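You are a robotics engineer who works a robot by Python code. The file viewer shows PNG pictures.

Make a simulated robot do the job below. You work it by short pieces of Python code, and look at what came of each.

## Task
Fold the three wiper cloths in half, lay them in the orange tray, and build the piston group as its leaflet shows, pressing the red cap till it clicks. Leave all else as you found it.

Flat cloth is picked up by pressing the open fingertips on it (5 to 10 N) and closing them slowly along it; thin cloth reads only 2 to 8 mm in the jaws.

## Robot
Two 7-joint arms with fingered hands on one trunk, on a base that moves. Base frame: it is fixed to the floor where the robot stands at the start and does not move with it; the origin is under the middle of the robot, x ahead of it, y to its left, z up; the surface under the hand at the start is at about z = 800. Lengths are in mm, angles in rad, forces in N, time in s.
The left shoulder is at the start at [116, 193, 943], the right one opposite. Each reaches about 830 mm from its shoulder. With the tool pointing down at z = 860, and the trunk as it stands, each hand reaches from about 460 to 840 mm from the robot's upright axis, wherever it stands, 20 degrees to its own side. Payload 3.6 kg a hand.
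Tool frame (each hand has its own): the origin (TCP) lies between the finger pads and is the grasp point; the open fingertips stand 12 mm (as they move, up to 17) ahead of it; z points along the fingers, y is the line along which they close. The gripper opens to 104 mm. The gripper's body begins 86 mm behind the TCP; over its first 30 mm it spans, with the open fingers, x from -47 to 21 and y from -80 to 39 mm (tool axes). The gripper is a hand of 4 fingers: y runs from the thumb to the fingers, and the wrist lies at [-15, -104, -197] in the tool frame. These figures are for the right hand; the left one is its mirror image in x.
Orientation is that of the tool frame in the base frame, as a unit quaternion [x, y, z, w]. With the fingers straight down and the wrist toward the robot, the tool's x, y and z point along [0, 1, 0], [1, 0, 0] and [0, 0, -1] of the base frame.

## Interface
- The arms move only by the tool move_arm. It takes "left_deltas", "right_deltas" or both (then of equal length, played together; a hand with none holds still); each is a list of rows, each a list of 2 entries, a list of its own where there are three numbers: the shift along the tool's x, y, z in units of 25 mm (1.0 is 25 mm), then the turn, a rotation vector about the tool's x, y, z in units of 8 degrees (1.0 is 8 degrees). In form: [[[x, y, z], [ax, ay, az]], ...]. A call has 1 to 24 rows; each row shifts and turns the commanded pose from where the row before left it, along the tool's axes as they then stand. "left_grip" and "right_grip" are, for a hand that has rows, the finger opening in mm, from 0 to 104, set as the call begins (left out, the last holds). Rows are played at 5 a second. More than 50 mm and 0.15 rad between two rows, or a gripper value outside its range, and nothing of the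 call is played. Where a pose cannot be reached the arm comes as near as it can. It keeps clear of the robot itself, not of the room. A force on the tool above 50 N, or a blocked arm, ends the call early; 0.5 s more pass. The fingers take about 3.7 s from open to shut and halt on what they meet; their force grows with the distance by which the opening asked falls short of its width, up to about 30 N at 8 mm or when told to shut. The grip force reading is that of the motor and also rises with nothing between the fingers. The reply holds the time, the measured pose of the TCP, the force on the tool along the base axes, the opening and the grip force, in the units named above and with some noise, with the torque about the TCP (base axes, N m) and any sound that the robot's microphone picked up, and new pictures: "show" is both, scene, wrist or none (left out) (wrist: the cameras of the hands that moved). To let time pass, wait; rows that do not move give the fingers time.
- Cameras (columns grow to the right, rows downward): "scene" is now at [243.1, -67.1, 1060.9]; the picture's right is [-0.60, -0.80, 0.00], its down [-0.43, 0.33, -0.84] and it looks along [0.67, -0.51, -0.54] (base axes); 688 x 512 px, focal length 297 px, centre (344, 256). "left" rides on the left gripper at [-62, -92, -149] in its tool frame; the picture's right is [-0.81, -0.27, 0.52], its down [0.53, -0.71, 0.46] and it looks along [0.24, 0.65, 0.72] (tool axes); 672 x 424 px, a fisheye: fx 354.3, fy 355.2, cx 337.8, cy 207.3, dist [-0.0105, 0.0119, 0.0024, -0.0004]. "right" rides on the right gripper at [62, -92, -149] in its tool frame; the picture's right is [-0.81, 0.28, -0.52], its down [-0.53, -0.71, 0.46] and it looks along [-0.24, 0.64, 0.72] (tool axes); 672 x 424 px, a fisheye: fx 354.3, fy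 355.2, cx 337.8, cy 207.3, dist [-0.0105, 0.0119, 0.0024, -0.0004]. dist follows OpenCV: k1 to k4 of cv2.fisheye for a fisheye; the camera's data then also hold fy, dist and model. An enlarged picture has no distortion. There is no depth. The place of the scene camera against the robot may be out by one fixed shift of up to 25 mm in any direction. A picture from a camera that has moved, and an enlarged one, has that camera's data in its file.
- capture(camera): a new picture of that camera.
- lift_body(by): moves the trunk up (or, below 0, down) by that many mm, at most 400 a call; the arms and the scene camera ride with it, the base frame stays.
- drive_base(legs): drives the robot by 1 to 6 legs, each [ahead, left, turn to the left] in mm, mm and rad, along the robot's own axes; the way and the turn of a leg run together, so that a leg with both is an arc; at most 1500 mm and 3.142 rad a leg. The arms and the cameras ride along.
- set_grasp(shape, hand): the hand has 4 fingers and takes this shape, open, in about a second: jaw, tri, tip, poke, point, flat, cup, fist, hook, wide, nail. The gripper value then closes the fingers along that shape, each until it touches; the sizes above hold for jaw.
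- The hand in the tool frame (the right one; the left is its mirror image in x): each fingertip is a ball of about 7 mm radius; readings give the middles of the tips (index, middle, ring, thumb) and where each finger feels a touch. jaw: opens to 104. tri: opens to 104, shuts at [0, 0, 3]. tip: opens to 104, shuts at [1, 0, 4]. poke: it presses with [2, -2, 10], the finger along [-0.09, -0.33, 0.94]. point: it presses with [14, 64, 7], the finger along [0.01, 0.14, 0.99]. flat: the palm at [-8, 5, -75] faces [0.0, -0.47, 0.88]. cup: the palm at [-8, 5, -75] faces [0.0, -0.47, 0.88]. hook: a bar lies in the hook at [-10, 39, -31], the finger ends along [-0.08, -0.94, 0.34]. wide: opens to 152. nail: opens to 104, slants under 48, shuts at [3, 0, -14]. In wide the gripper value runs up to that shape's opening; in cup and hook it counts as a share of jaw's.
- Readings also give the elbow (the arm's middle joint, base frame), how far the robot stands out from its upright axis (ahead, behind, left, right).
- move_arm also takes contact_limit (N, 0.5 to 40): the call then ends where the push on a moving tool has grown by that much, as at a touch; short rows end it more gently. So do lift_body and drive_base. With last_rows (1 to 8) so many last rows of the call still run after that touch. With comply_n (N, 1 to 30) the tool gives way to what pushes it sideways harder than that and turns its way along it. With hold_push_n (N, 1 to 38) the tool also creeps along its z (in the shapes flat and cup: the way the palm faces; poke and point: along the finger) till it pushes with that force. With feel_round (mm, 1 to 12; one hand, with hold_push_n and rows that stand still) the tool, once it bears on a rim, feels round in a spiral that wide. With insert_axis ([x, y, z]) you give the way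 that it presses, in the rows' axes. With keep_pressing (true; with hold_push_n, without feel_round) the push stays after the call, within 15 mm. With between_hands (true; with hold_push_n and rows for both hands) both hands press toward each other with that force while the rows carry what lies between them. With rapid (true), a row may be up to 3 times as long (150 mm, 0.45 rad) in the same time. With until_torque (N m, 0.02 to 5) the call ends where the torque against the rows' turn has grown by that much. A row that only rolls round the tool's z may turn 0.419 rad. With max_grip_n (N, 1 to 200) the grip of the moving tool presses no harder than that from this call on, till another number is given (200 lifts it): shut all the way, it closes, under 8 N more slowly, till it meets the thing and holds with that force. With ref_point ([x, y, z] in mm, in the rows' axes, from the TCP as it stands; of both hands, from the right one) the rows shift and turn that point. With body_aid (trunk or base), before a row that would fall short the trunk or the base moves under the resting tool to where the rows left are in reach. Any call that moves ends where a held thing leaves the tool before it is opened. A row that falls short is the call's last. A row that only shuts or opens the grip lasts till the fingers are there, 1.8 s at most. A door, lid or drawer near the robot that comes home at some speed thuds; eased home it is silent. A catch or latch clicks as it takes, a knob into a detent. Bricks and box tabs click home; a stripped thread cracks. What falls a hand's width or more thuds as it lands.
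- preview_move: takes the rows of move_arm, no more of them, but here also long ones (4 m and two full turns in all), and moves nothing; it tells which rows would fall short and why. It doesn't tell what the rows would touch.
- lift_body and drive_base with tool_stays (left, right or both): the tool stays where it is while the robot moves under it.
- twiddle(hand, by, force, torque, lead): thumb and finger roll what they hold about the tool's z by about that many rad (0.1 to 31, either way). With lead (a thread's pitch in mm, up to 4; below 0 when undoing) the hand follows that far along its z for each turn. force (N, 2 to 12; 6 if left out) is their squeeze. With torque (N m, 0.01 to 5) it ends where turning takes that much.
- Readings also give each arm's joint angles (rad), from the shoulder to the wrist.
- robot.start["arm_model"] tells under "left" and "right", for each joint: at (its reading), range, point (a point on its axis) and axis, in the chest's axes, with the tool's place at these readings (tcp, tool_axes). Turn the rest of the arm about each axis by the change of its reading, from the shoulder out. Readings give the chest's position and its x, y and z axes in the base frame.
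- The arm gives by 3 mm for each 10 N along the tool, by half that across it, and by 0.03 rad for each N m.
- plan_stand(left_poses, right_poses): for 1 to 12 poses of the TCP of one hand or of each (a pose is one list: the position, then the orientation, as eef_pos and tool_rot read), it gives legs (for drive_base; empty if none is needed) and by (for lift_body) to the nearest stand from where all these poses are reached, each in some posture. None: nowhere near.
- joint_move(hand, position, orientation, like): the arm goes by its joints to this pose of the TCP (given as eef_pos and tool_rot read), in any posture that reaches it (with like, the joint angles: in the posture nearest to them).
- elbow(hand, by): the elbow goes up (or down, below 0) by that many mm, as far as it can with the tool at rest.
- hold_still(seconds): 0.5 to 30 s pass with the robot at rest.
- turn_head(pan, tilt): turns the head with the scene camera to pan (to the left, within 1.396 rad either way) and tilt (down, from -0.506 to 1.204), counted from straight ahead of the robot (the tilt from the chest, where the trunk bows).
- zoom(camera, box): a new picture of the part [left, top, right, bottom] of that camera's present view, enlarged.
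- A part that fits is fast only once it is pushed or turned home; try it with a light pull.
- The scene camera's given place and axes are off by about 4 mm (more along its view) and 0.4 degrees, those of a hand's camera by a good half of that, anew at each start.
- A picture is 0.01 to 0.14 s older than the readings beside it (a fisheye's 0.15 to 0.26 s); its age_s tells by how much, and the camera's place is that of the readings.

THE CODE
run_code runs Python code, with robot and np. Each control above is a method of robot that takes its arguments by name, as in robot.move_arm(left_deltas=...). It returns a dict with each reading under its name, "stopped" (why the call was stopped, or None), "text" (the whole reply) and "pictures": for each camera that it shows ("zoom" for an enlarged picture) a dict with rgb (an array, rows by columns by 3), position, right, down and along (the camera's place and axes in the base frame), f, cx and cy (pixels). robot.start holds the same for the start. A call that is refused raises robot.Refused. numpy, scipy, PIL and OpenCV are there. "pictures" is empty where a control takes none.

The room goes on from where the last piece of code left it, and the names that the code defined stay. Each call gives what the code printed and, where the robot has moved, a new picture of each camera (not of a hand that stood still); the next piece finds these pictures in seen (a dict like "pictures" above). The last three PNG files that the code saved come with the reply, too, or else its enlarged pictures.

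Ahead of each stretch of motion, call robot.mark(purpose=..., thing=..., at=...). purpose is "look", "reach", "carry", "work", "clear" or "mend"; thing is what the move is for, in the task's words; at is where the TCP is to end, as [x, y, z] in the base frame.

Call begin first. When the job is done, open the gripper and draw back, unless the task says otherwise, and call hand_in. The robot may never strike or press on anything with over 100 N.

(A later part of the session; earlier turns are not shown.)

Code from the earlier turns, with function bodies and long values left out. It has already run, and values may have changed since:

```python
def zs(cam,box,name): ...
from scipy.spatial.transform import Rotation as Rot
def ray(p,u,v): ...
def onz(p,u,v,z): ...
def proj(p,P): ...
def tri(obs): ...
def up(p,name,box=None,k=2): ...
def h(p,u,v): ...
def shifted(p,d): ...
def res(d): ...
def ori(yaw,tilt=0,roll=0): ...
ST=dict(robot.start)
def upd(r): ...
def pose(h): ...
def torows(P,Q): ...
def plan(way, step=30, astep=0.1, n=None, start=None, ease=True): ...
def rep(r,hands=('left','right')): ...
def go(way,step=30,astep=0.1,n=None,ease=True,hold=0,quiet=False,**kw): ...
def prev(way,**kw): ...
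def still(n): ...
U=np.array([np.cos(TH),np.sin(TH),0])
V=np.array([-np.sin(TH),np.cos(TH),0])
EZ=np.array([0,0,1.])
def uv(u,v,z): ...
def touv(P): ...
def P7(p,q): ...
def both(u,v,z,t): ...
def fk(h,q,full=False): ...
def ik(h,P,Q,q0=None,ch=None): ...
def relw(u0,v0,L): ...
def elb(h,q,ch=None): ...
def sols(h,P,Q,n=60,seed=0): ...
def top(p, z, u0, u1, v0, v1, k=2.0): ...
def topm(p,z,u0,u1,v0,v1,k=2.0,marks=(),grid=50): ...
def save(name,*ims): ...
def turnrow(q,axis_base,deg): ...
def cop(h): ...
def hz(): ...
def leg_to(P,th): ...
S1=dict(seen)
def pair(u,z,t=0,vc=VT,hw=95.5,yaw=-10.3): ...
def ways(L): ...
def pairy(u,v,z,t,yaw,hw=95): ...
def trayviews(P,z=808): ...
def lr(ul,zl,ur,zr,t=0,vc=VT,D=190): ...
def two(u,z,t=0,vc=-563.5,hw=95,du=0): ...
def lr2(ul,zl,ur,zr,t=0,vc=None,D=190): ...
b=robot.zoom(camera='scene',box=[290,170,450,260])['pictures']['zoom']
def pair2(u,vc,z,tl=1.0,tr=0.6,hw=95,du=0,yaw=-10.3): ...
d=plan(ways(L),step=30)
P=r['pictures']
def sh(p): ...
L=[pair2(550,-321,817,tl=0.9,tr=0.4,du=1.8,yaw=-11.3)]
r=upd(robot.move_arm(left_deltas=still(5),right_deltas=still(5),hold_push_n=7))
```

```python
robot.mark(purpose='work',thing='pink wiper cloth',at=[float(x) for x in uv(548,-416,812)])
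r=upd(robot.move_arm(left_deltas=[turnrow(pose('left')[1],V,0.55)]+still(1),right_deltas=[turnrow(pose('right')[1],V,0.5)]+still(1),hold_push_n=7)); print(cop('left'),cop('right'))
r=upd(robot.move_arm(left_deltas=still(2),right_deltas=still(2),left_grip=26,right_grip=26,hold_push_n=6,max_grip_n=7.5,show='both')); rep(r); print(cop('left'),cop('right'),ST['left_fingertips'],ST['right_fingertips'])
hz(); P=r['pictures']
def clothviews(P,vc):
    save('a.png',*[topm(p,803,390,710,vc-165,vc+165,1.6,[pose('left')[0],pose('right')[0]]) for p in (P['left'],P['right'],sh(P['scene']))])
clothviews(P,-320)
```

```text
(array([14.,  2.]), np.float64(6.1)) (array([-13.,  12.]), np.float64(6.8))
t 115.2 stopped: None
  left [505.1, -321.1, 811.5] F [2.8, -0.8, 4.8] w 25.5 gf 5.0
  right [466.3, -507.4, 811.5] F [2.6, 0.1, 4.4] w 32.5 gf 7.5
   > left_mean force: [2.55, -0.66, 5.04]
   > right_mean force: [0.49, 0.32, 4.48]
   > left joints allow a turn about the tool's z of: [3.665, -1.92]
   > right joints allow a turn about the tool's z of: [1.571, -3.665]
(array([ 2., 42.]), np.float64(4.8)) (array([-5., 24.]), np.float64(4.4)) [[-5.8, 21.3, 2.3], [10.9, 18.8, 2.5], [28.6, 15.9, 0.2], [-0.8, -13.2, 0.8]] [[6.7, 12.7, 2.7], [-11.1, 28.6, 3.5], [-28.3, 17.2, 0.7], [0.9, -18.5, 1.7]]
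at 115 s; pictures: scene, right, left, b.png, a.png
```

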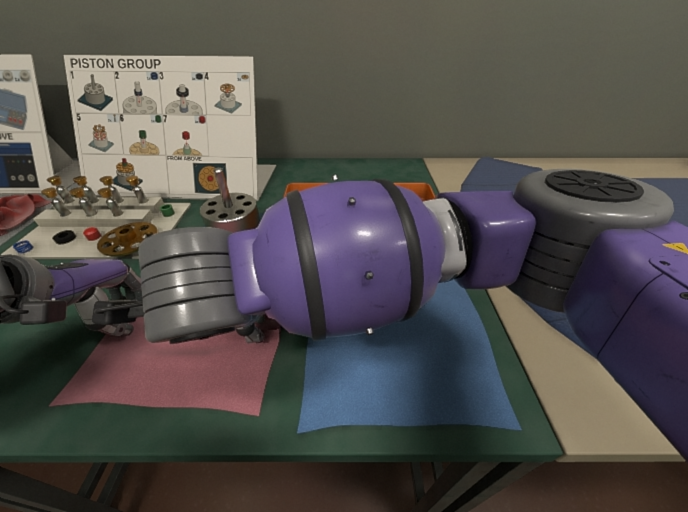

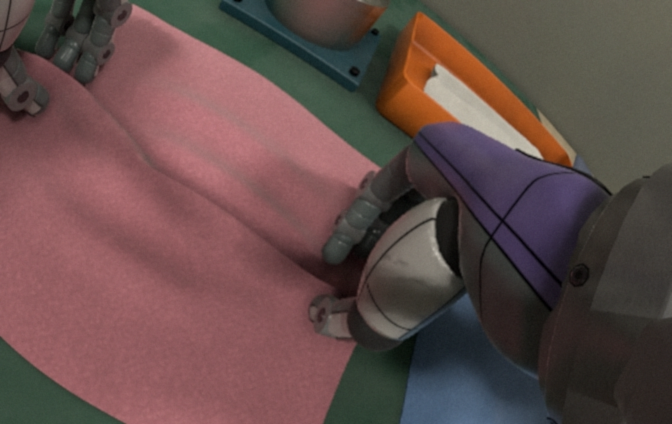

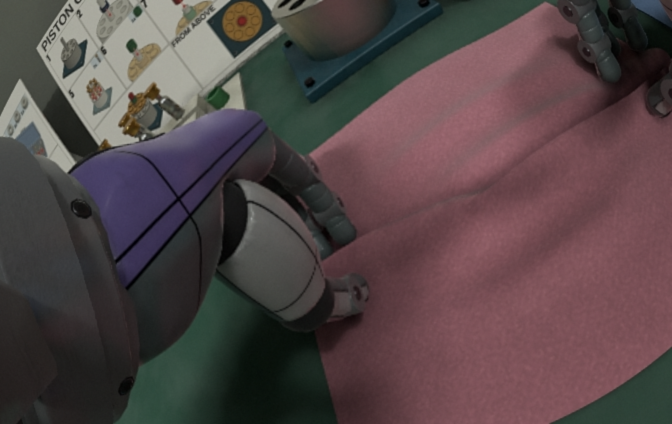

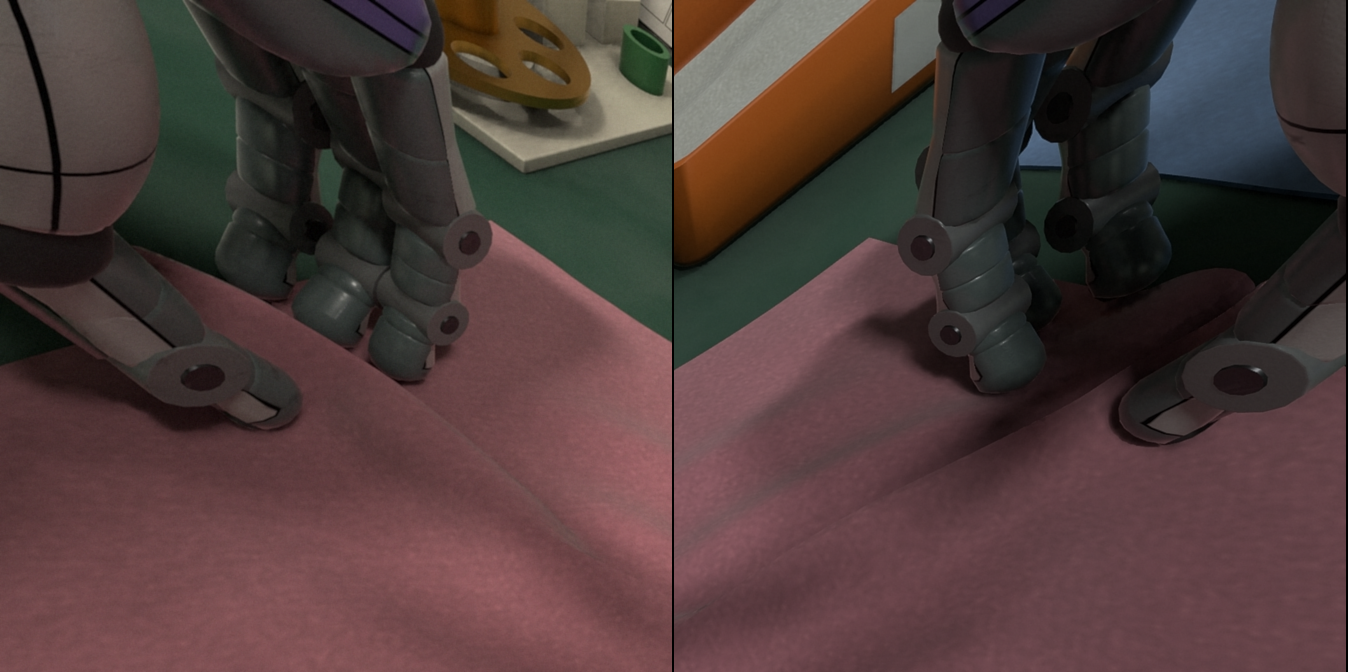

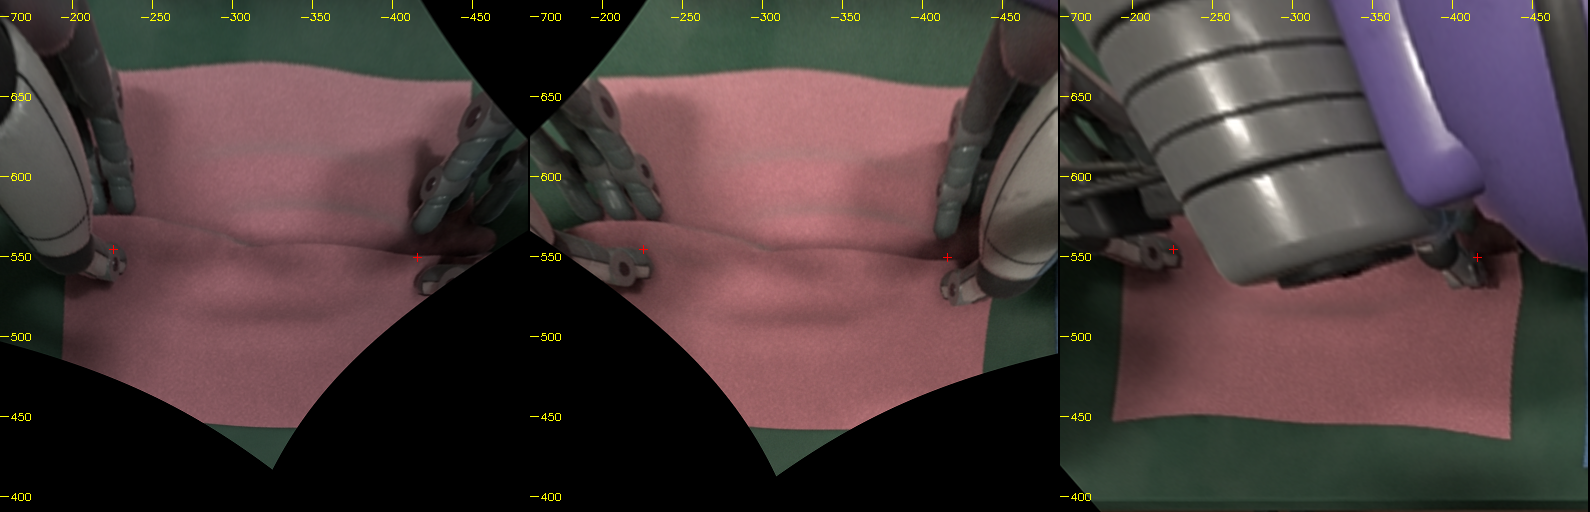

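```python
def shiftrow(h,d): return [[float(x) for x in pose(h)[1].inv().apply(d)/25],[0,0,0]]
r=upd(robot.move_arm(left_deltas=[shiftrow('left',U*1.5)]*3+still(5),right_deltas=[shiftrow('right',U*2)]*3+still(5),left_grip=0,right_grip=0,hold_push_n=6,max_grip_n=12,show='both')); rep(r); print(cop('left'),cop('right'),ST['left_fingertips'],ST['right_fingertips'])
hz(); P=r['pictures']; clothviews(P,-320)
```

```text
t 118.2 stopped: None
  left [507.3, -322.2, 812.0] F [-1.1, 0.4, 6.8] w 6.7 gf 12.1
  right [470.7, -507.8, 812.2] F [0.4, 1.5, 7.0] w 5.2 gf 12.0
   > left_mean force: [-0.34, 0.06, 6.36]
   > right_mean force: [-0.54, 1.04, 6.79]
   > left joints allow a turn about the tool's z of: [3.665, -2.094]
   > right joints allow a turn about the tool's z of: [1.571, -3.665]
(array([-5., 10.]), np.float64(6.8)) (array([ 1., -3.]), np.float64(7.0)) [[-5.8, 9.9, 3.6], [10.4, 7.9, 3.1], [27.9, 5.0, -0.5], [-1.2, -3.9, 0.4]] [[6.9, 3.1, 4.5], [-11.5, 8.1, 1.4], [-28.1, 4.0, 0.2], [0.0, -8.6, 0.6]]
at 118 s; pictures: scene, right, left, b.png, a.png
```

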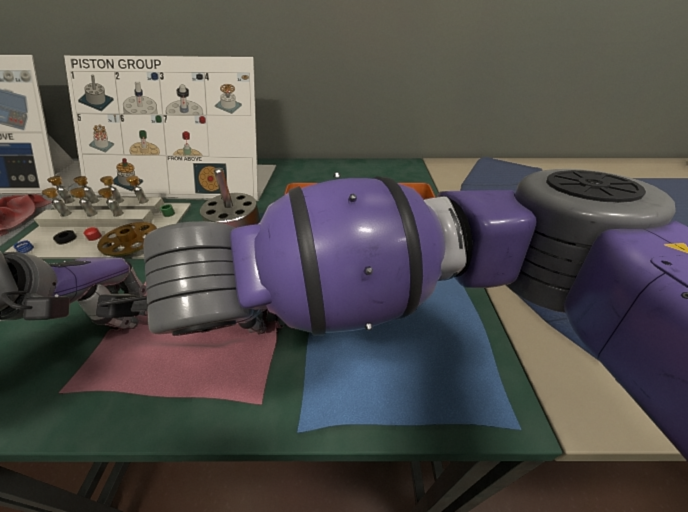

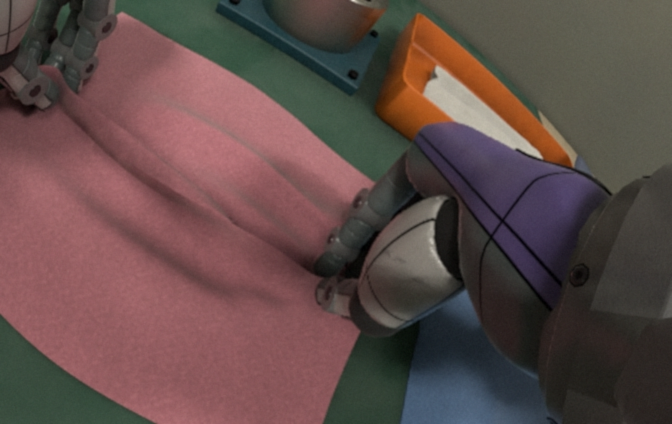

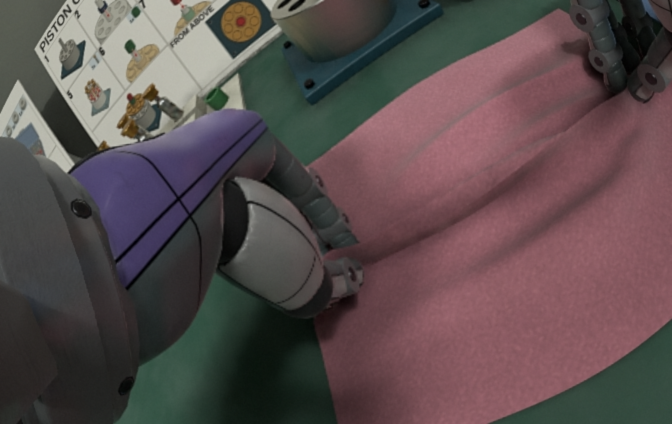

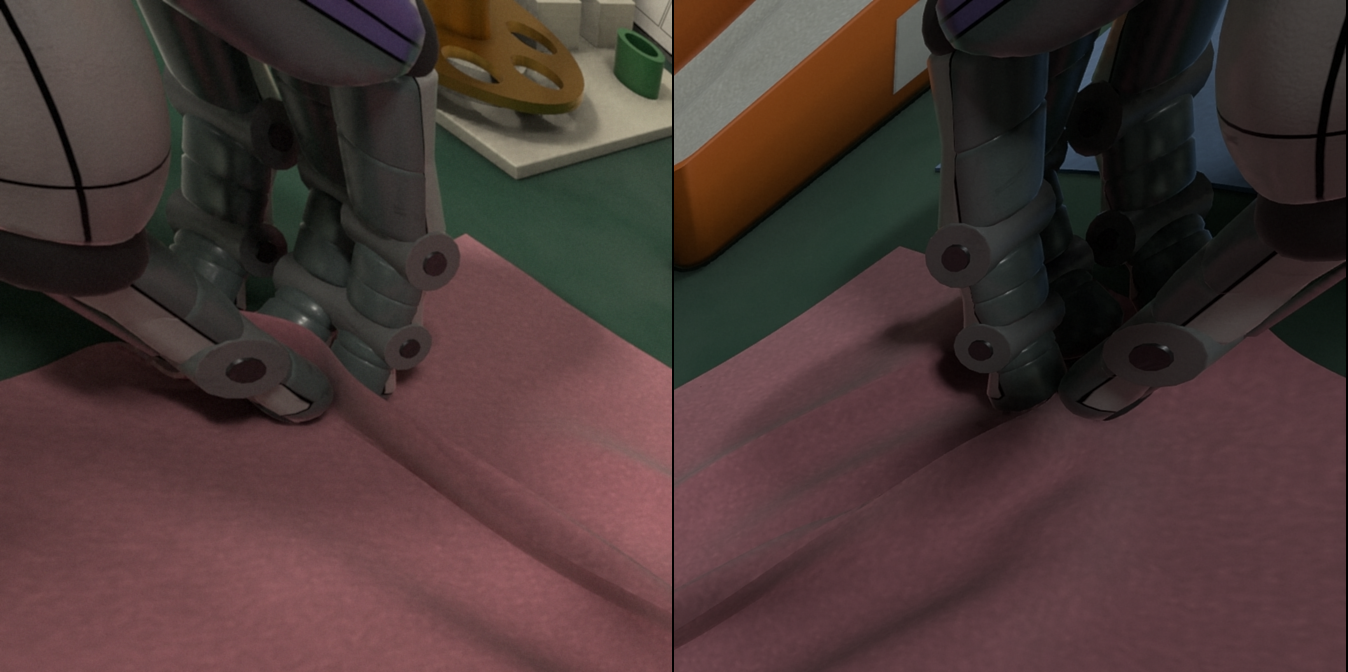

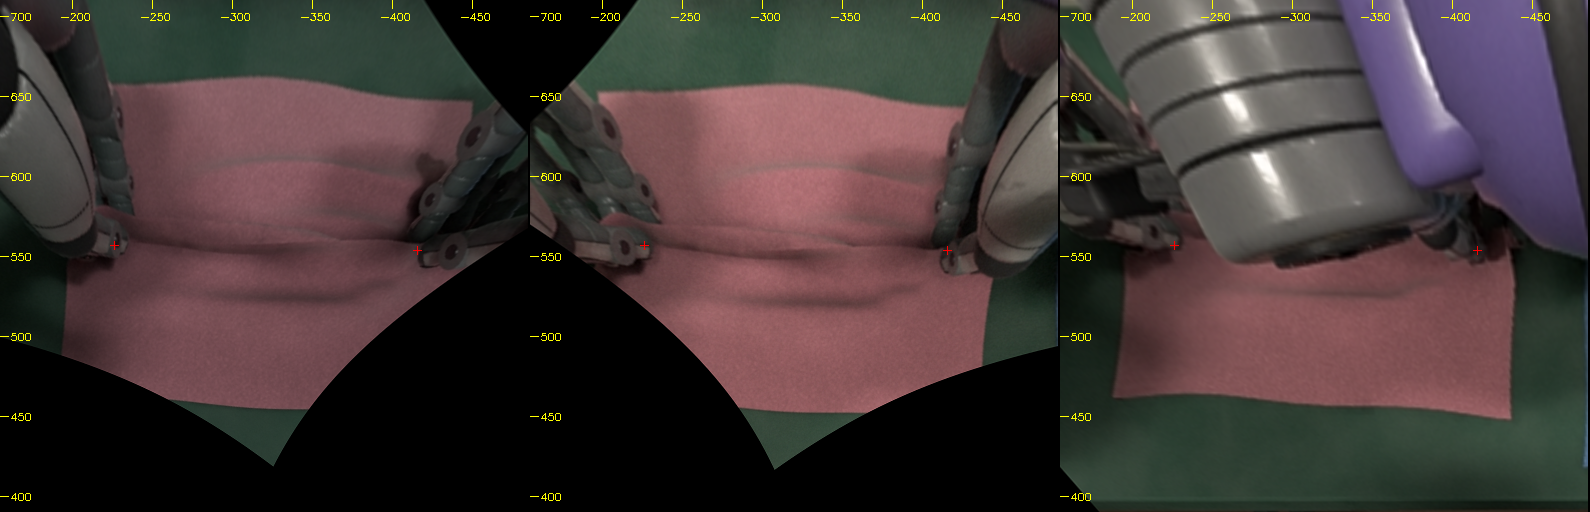

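```python
pl,ql=pose('left');pr,qr=pose('right')
r=go({'left':[(pl+EZ*27,ql)],'right':[(pr+EZ*27,qr)]},n=5,show='both'); print(ST['left_fingertips'],ST['right_fingertips'])
hz()
```

```text
t 119.6 stopped: None
  left [507.0, -321.8, 836.2] F [-0.6, -0.5, -0.5] w 5.8 gf 12.5
  right [470.9, -508.0, 835.6] F [0.2, 0.5, -0.2] w 2.3 gf 12.1
   > left joints allow a turn about the tool's z of: [3.665, -2.094]
   > right joints allow a turn about the tool's z of: [1.571, -3.491]
[[-5.4, 9.8, 3.6], [10.5, 7.2, 3.5], [28.1, 4.6, 0.2], [-1.2, -3.9, 0.4]] [[6.1, -0.3, 3.3], [-11.5, 8.1, 1.4], [-27.6, 1.6, -0.2], [-2.6, -2.9, 0.3]]
at 120 s; pictures: scene, right, left, b.png
```

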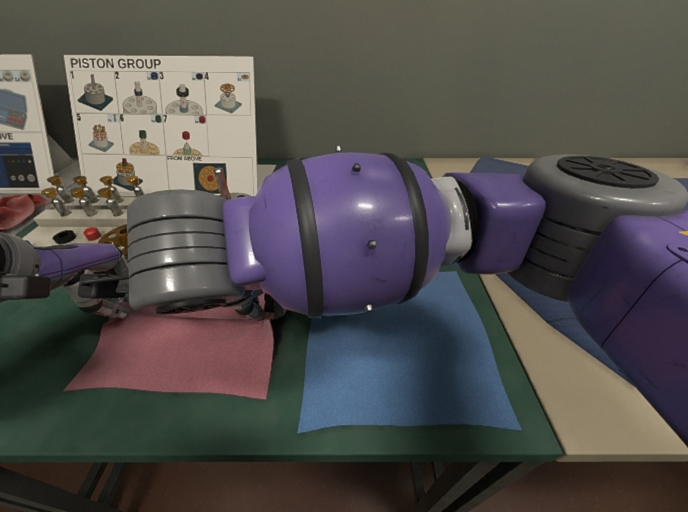

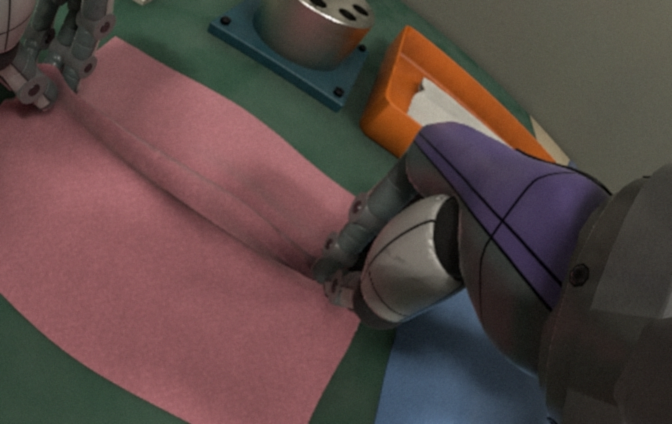

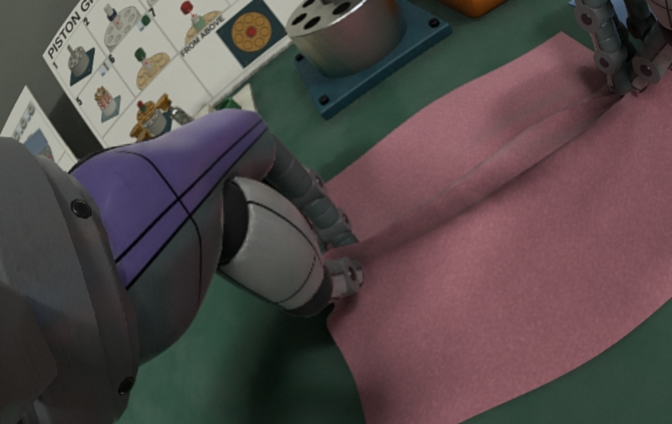

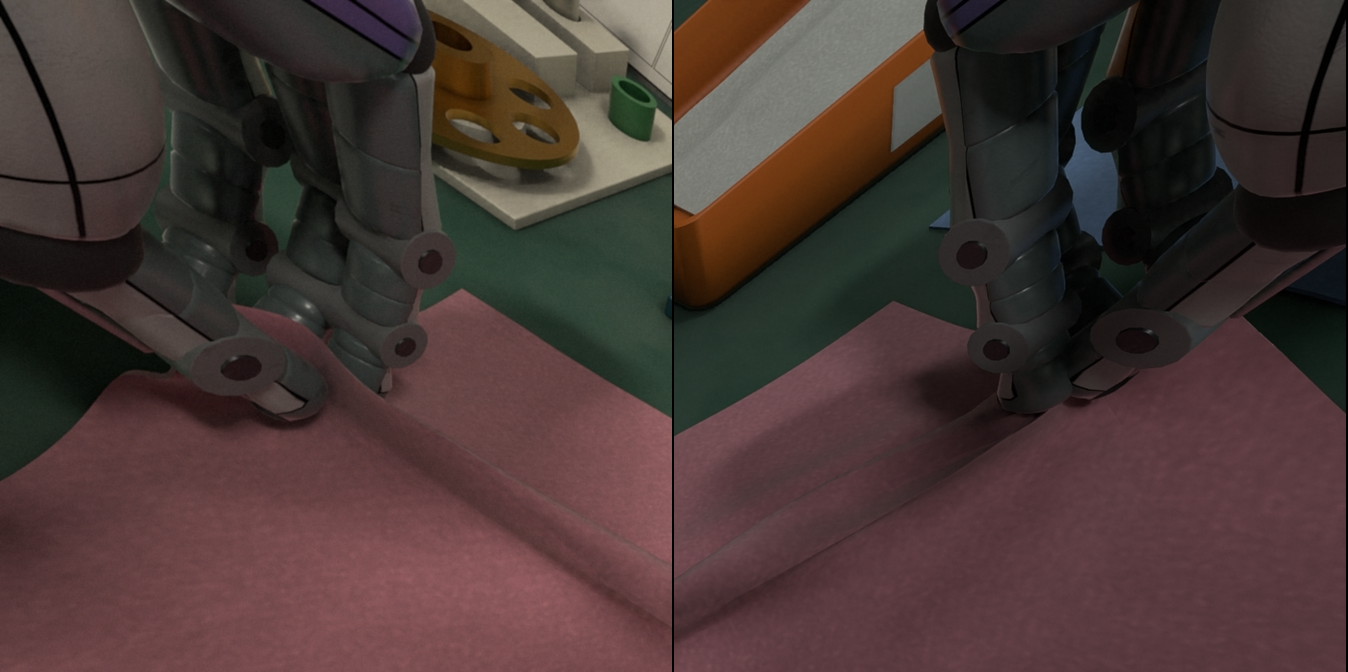

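```python
robot.mark(purpose='work',thing='pink wiper cloth',at=[float(x) for x in uv(580,-425,975)])
L=[pair2(558,-321,890,1,1,hw=94,du=1.5,yaw=-11),pair2(566,-323,935,2,2,hw=94),pair2(590,-340,978,3,3,hw=94)]
r=go(ways(L),step=14,show='both'); print(ST['left_fingertips'],ST['right_fingertips'])
a=robot.zoom(camera='right',box=[0,0,400,424])['pictures']['zoom']
b=robot.zoom(camera='left',box=[272,0,672,424])['pictures']['zoom']
save('b.png',a['rgb'],b['rgb'])
```

```text
t 122.6 stopped: None
  left [537.2, -347.3, 977.7] F [-0.4, -0.4, -0.3] w 5.8 gf 12.0
  right [503.0, -532.2, 978.2] F [0.1, 0.5, 0.1] w 2.3 gf 11.6
   > left joints allow a turn about the tool's z of: [3.491, -2.443]
   > right joints allow a turn about the tool's z of: [1.571, -2.793]
[[-5.4, 9.8, 3.6], [10.5, 7.2, 3.5], [28.1, 4.6, 0.2], [-1.2, -3.9, 0.4]] [[6.1, -0.3, 3.3], [-11.5, 8.1, 1.4], [-27.6, 1.6, -0.2], [-2.6, -2.9, 0.3]]
at 123 s; pictures: scene, right, left, b.png
```

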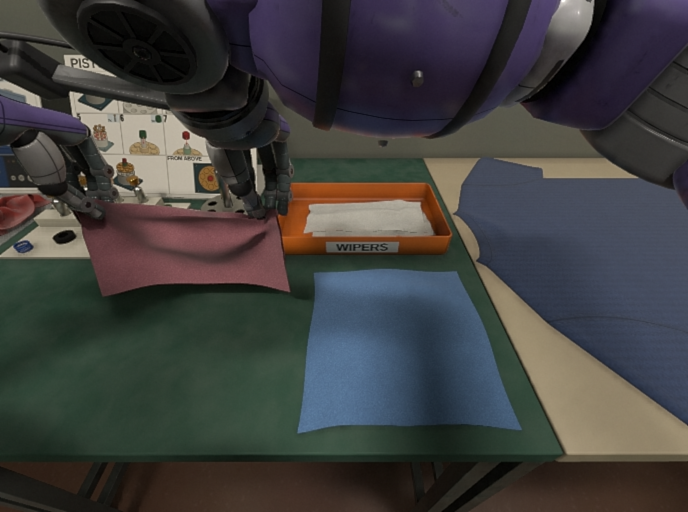

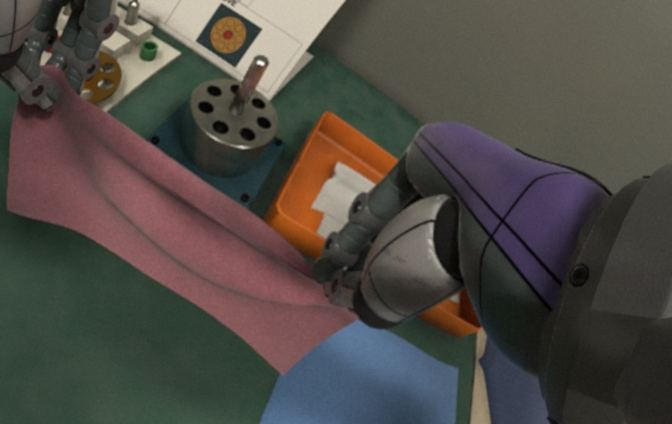

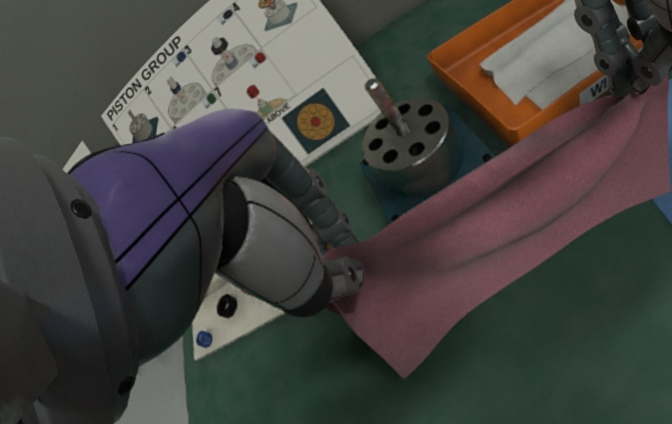

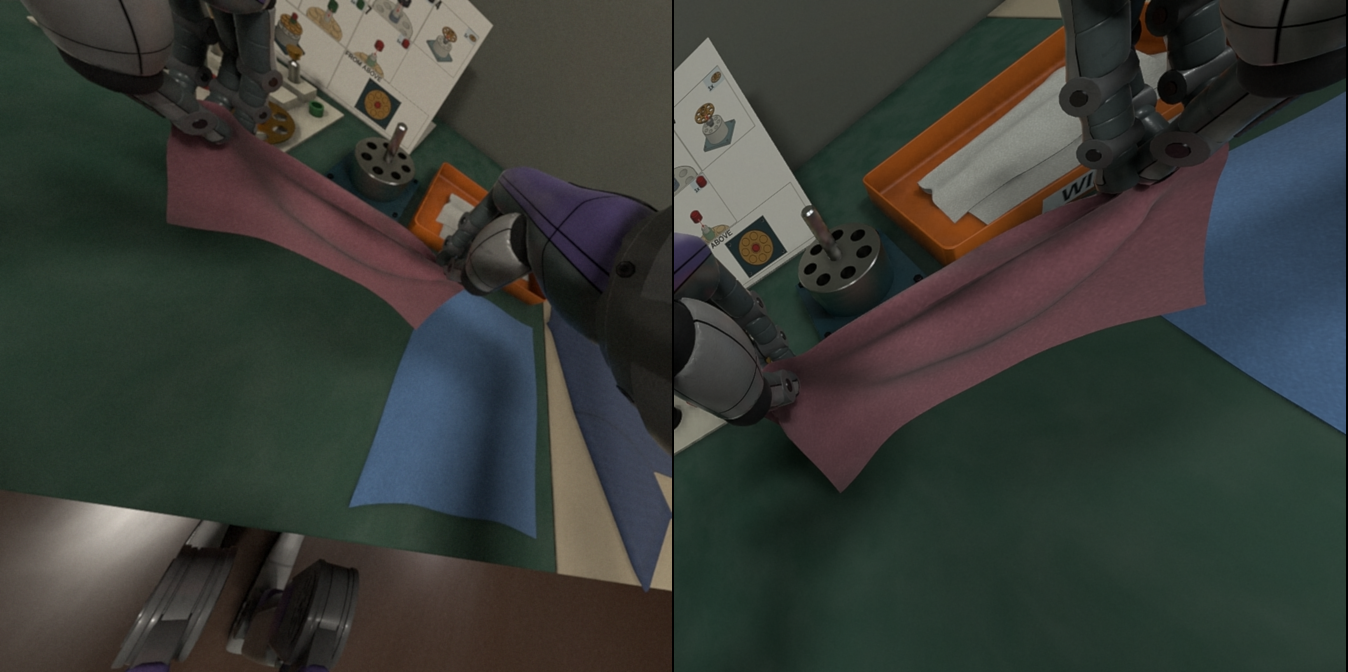

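```python
robot.mark(purpose='carry',thing='pink wiper cloth',at=[float(x) for x in uv(844,-664,838)])
def pr3(u,vc,z,t=2): return pair2(u,vc,z,t,t,hw=94)
L=[pr3(622,-450,972,3),pr3(655,-552,945,3),pr3(690,-570,925,3)]
L2=[pr3(730,-570,912),pr3(770,-570,896),pr3(805,-570,873,1),pr3(830,-570,852,0),pr3(844,-570,838,0)]
d=plan(ways(L+L2),step=22); print(robot.preview_move(**d)['text'].split('\n')[0],len(d['left_deltas']))
r=go(ways(L+L2),step=20,show='both')
trayviews(r['pictures'],812)
b=robot.zoom(camera='scene',box=[290,170,450,260])['pictures']['zoom']; save('b.png',b['rgb'])
```

```text
every row is in reach 23
t 128.7 stopped: None
  left [744.3, -619.0, 836.3] F [-0.4, -0.5, 0.3] w 3.2 gf 12.2
  right [711.7, -804.6, 839.1] F [-0.2, 0.1, 0.1] w 2.3 gf 11.9
   > left joints allow a turn about the tool's z of: [0.698, -0.524]
   > right joints allow a turn about the tool's z of: [0.873, -0.698]
at 129 s; pictures: scene, right, left, a.png, b.png
```

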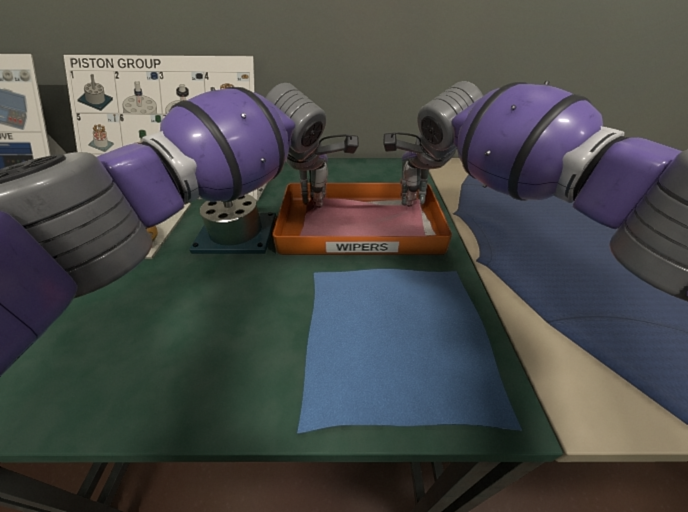

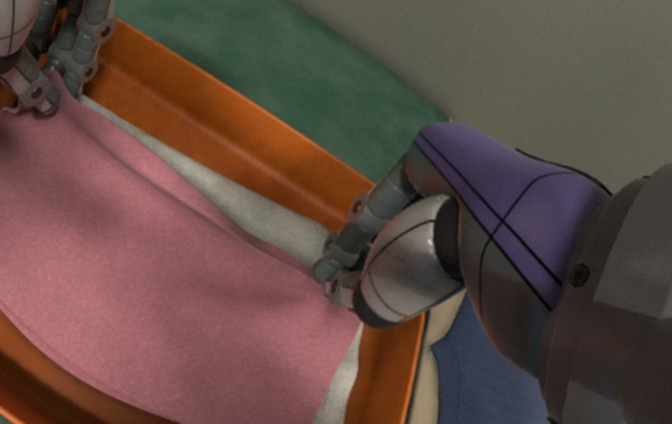

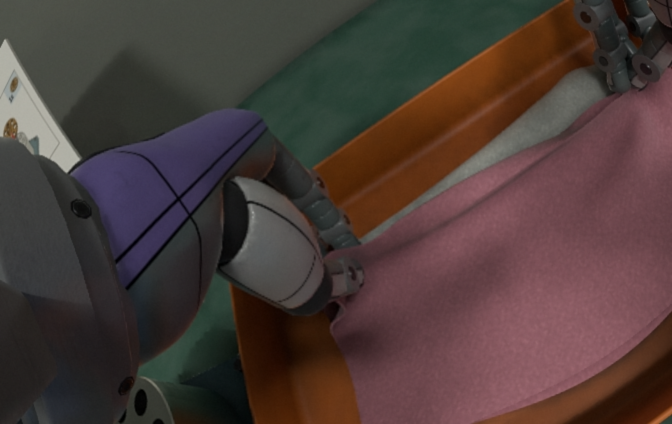

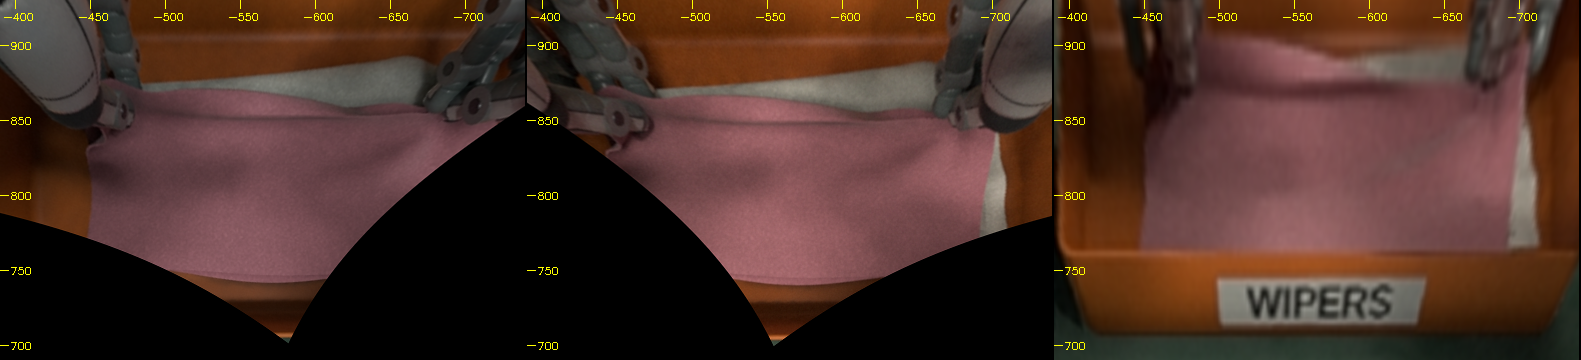

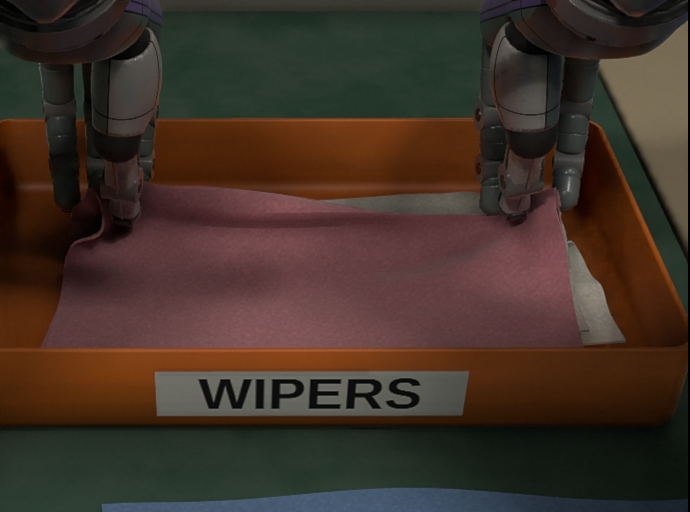

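```python
robot.mark(purpose='clear',thing='pink wiper cloth',at=[float(x) for x in uv(760,-680,915)])
L=[pr3(849,-570,837,0),pr3(861,-570,839,0)]
r=go(ways(L),n=5,left_grip=26,right_grip=26,ease=False,quiet=True)
L=[pr3(861,-570,858,0),pr3(830,-573,895,1),pr3(760,-582,915,1)]
r=go(ways(L),step=22,show='both')
trayviews(r['pictures'],814)
b=robot.zoom(camera='scene',box=[290,170,450,260])['pictures']['zoom']; save('b.png',b['rgb'])
save('c.png',*[topm(p,803,390,710,-775,-445,1.6) for p in (r['pictures']['left'],r['pictures']['right'],sh(r['pictures']['scene']))])
```

```text
t 132.3 stopped: None
  left [660.5, -615.2, 915.2] F [-0.5, 0.0, 0.0] w 26.1 gf 0.2
  right [626.9, -800.3, 914.7] F [0.0, 0.3, 0.0] w 25.5 gf 0.1
   > left joints allow a turn about the tool's z of: [1.571, -1.222]
   > right joints allow a turn about the tool's z of: [1.571, -1.571]
at 132 s; pictures: scene, right, left, a.png, b.png, c.png
```

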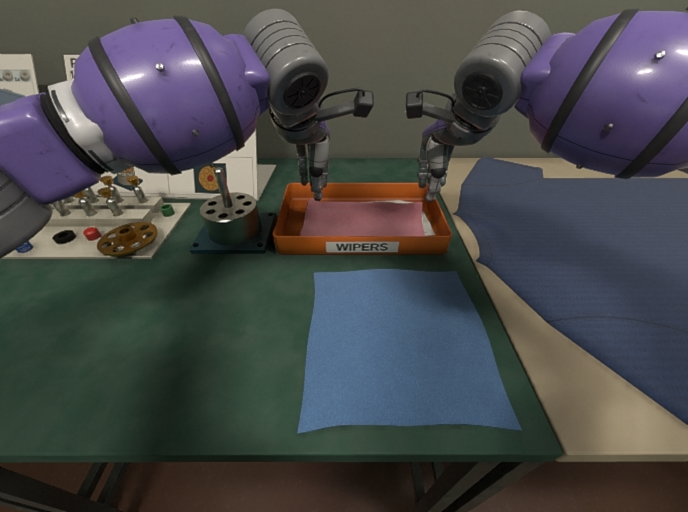

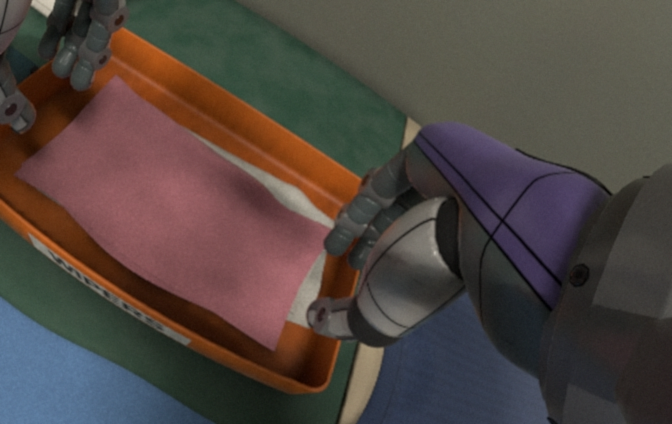

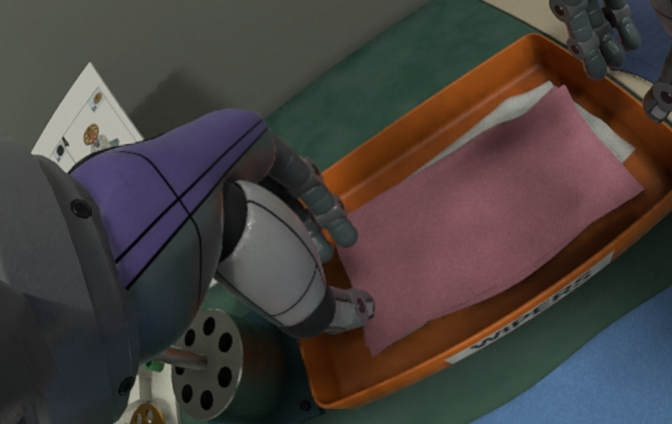

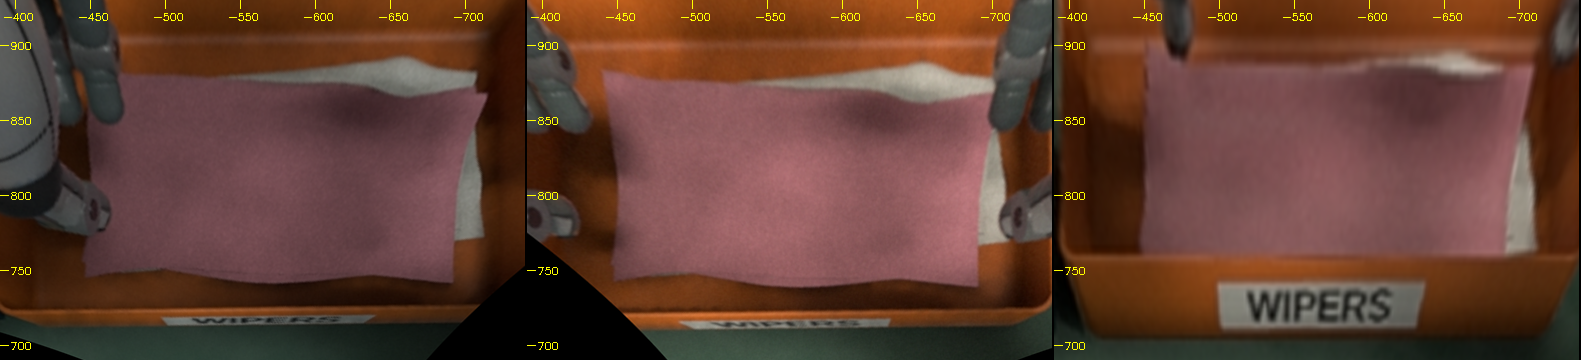

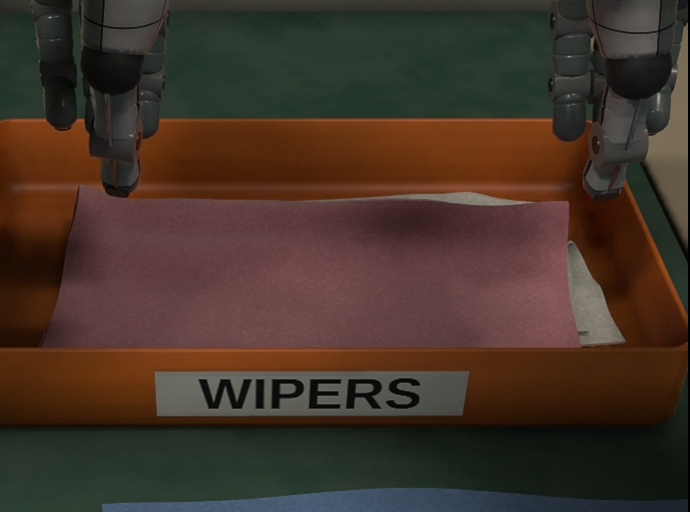

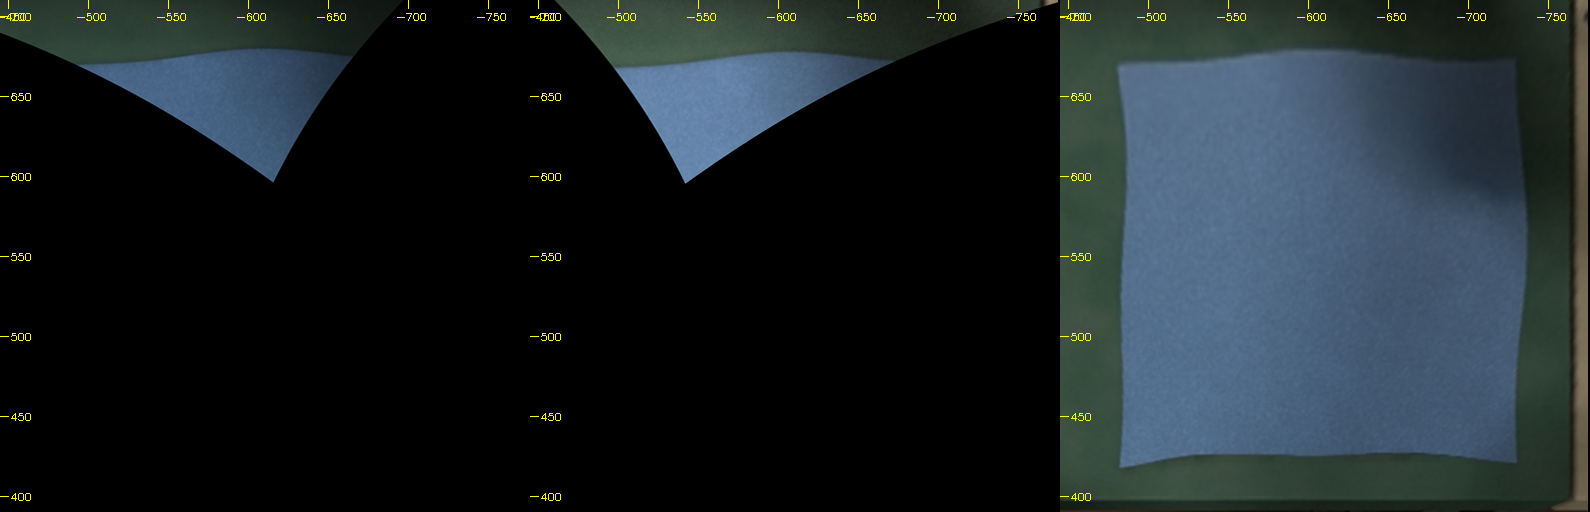

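```python
robot.mark(purpose='reach',thing='blue wiper cloth',at=[float(x) for x in uv(552,-704,812)])
def pairb(u,vc,z): return (uv(u-1,vc+95,z),ori(-9.9,0.45,1.0)),(uv(u+1,vc-95,z),ori(-9.9,0.05,-2.5))
L=[pair2(660,-597,905,1,1),pairb(572,-607,865),pairb(551.5,-609,835),pairb(551.5,-609,817)]
d=plan(ways(L),step=22); print(robot.preview_move(**d)['text'].split('\n')[0],len(d['left_deltas']))
r=go(ways(L),step=22,left_grip=68,right_grip=68,quiet=True)
r=upd(robot.move_arm(left_deltas=still(5),right_deltas=still(5),hold_push_n=7,show='both')); rep(r); print(cop('left'),cop('right'),ST['left_tool_rot'],ST['right_tool_rot'])
clothviews(r['pictures'],-609)
```

```text
every row is in reach 14
t 136.7 stopped: None
  left [449.9, -605.0, 811.8] F [-0.1, 0.8, 8.3] w 67.6 gf 0.0
  right [417.7, -792.4, 812.0] F [-0.5, -0.3, 7.7] w 67.9 gf 0.1
   > left_mean force: [-0.11, -0.11, 4.35]
   > right_mean force: [-0.29, -0.08, 3.96]
   > left joints allow a turn about the tool's z of: [4.363, -1.396]
   > right joints allow a turn about the tool's z of: [1.571, -4.189]
(array([12., -2.]), np.float64(8.3)) (array([-1., -1.]), np.float64(7.7)) [0.765, 0.644, 0.007, -0.001] [0.764, 0.645, -0.015, 0.016]
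at 137 s; pictures: scene, right, left, a.png
```

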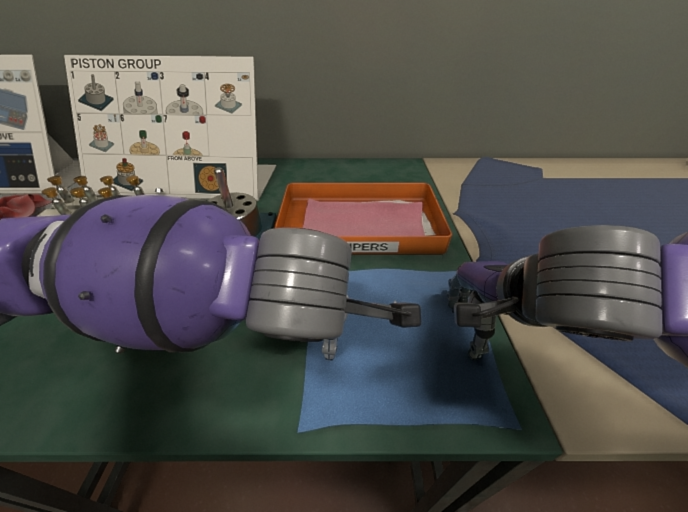

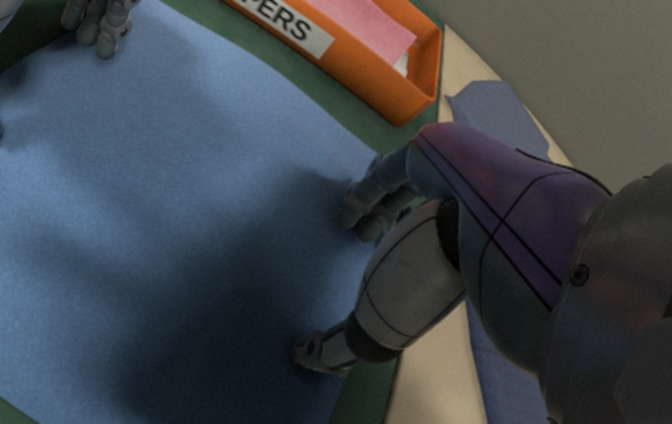

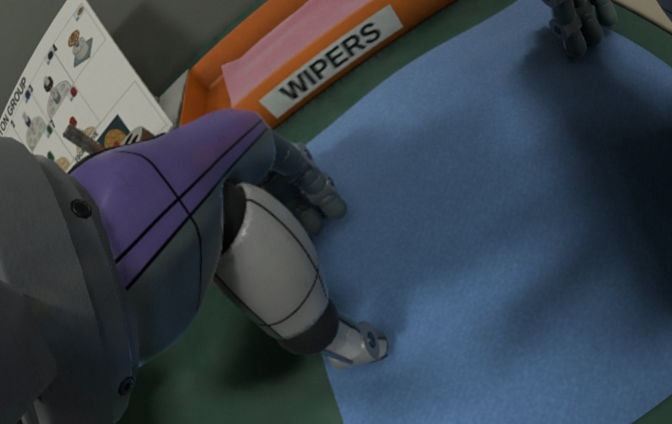

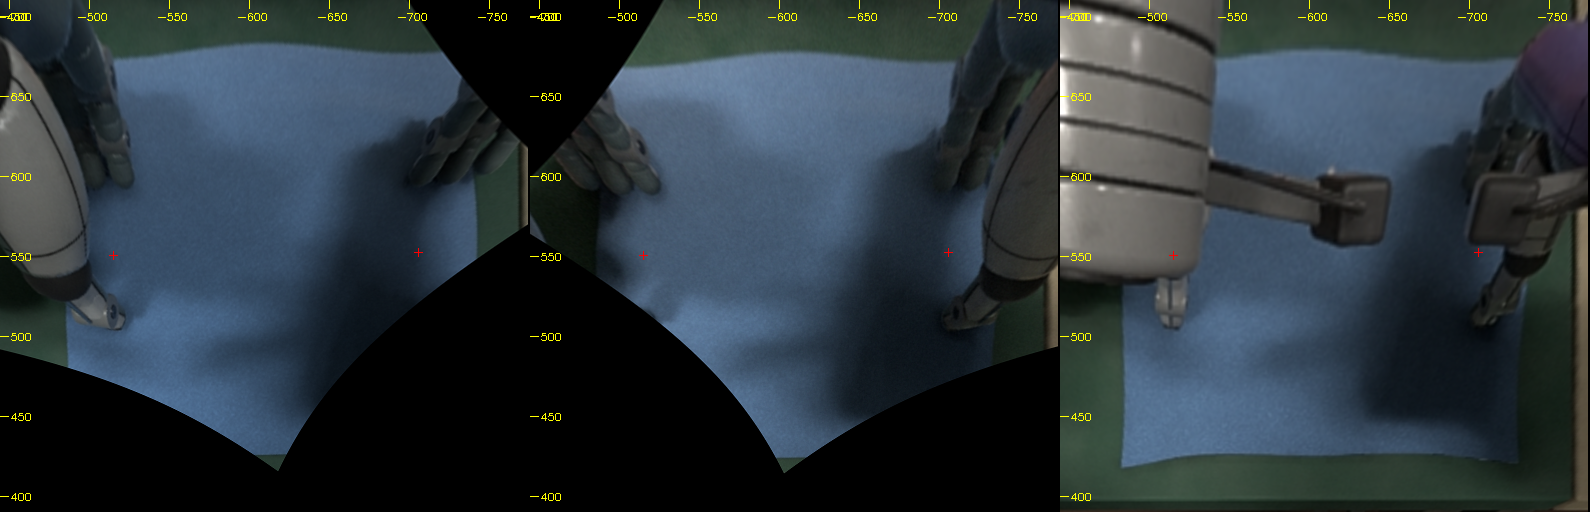

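```python
robot.mark(purpose='work',thing='blue wiper cloth',at=[float(x) for x in uv(557,-704,812)])
r=upd(robot.move_arm(left_deltas=still(2),right_deltas=still(2),left_grip=28,right_grip=28,hold_push_n=6,max_grip_n=7.5,show='both')); rep(r); print(cop('left'),cop('right'),ST['left_fingertips'],ST['right_fingertips'])
hz(); clothviews(r['pictures'],-609)
```

```text
t 138.4 stopped: None
  left [449.1, -605.4, 811.7] F [-0.6, -0.7, 2.9] w 31.9 gf 6.8
  right [419.2, -792.9, 811.9] F [3.0, -0.2, 4.5] w 31.3 gf 7.1
   > left_mean force: [-1.27, -0.28, 4.85]
   > right_mean force: [2.34, -0.14, 3.94]
   > left joints allow a turn about the tool's z of: [4.363, -1.396]
   > right joints allow a turn about the tool's z of: [1.571, -4.189]
(array([23., 13.]), np.float64(2.9)) (array([ 3., 31.]), np.float64(4.5)) [[-6.6, 19.3, 2.3], [10.6, 20.7, 2.4], [27.1, 19.6, 0.4], [-1.0, -19.8, 2.0]] [[6.2, 25.3, 3.8], [-11.0, 16.7, 3.6], [-27.8, 17.2, -0.1], [1.0, -17.7, 0.5]]
at 138 s; pictures: scene, right, left, b.png, a.png
```

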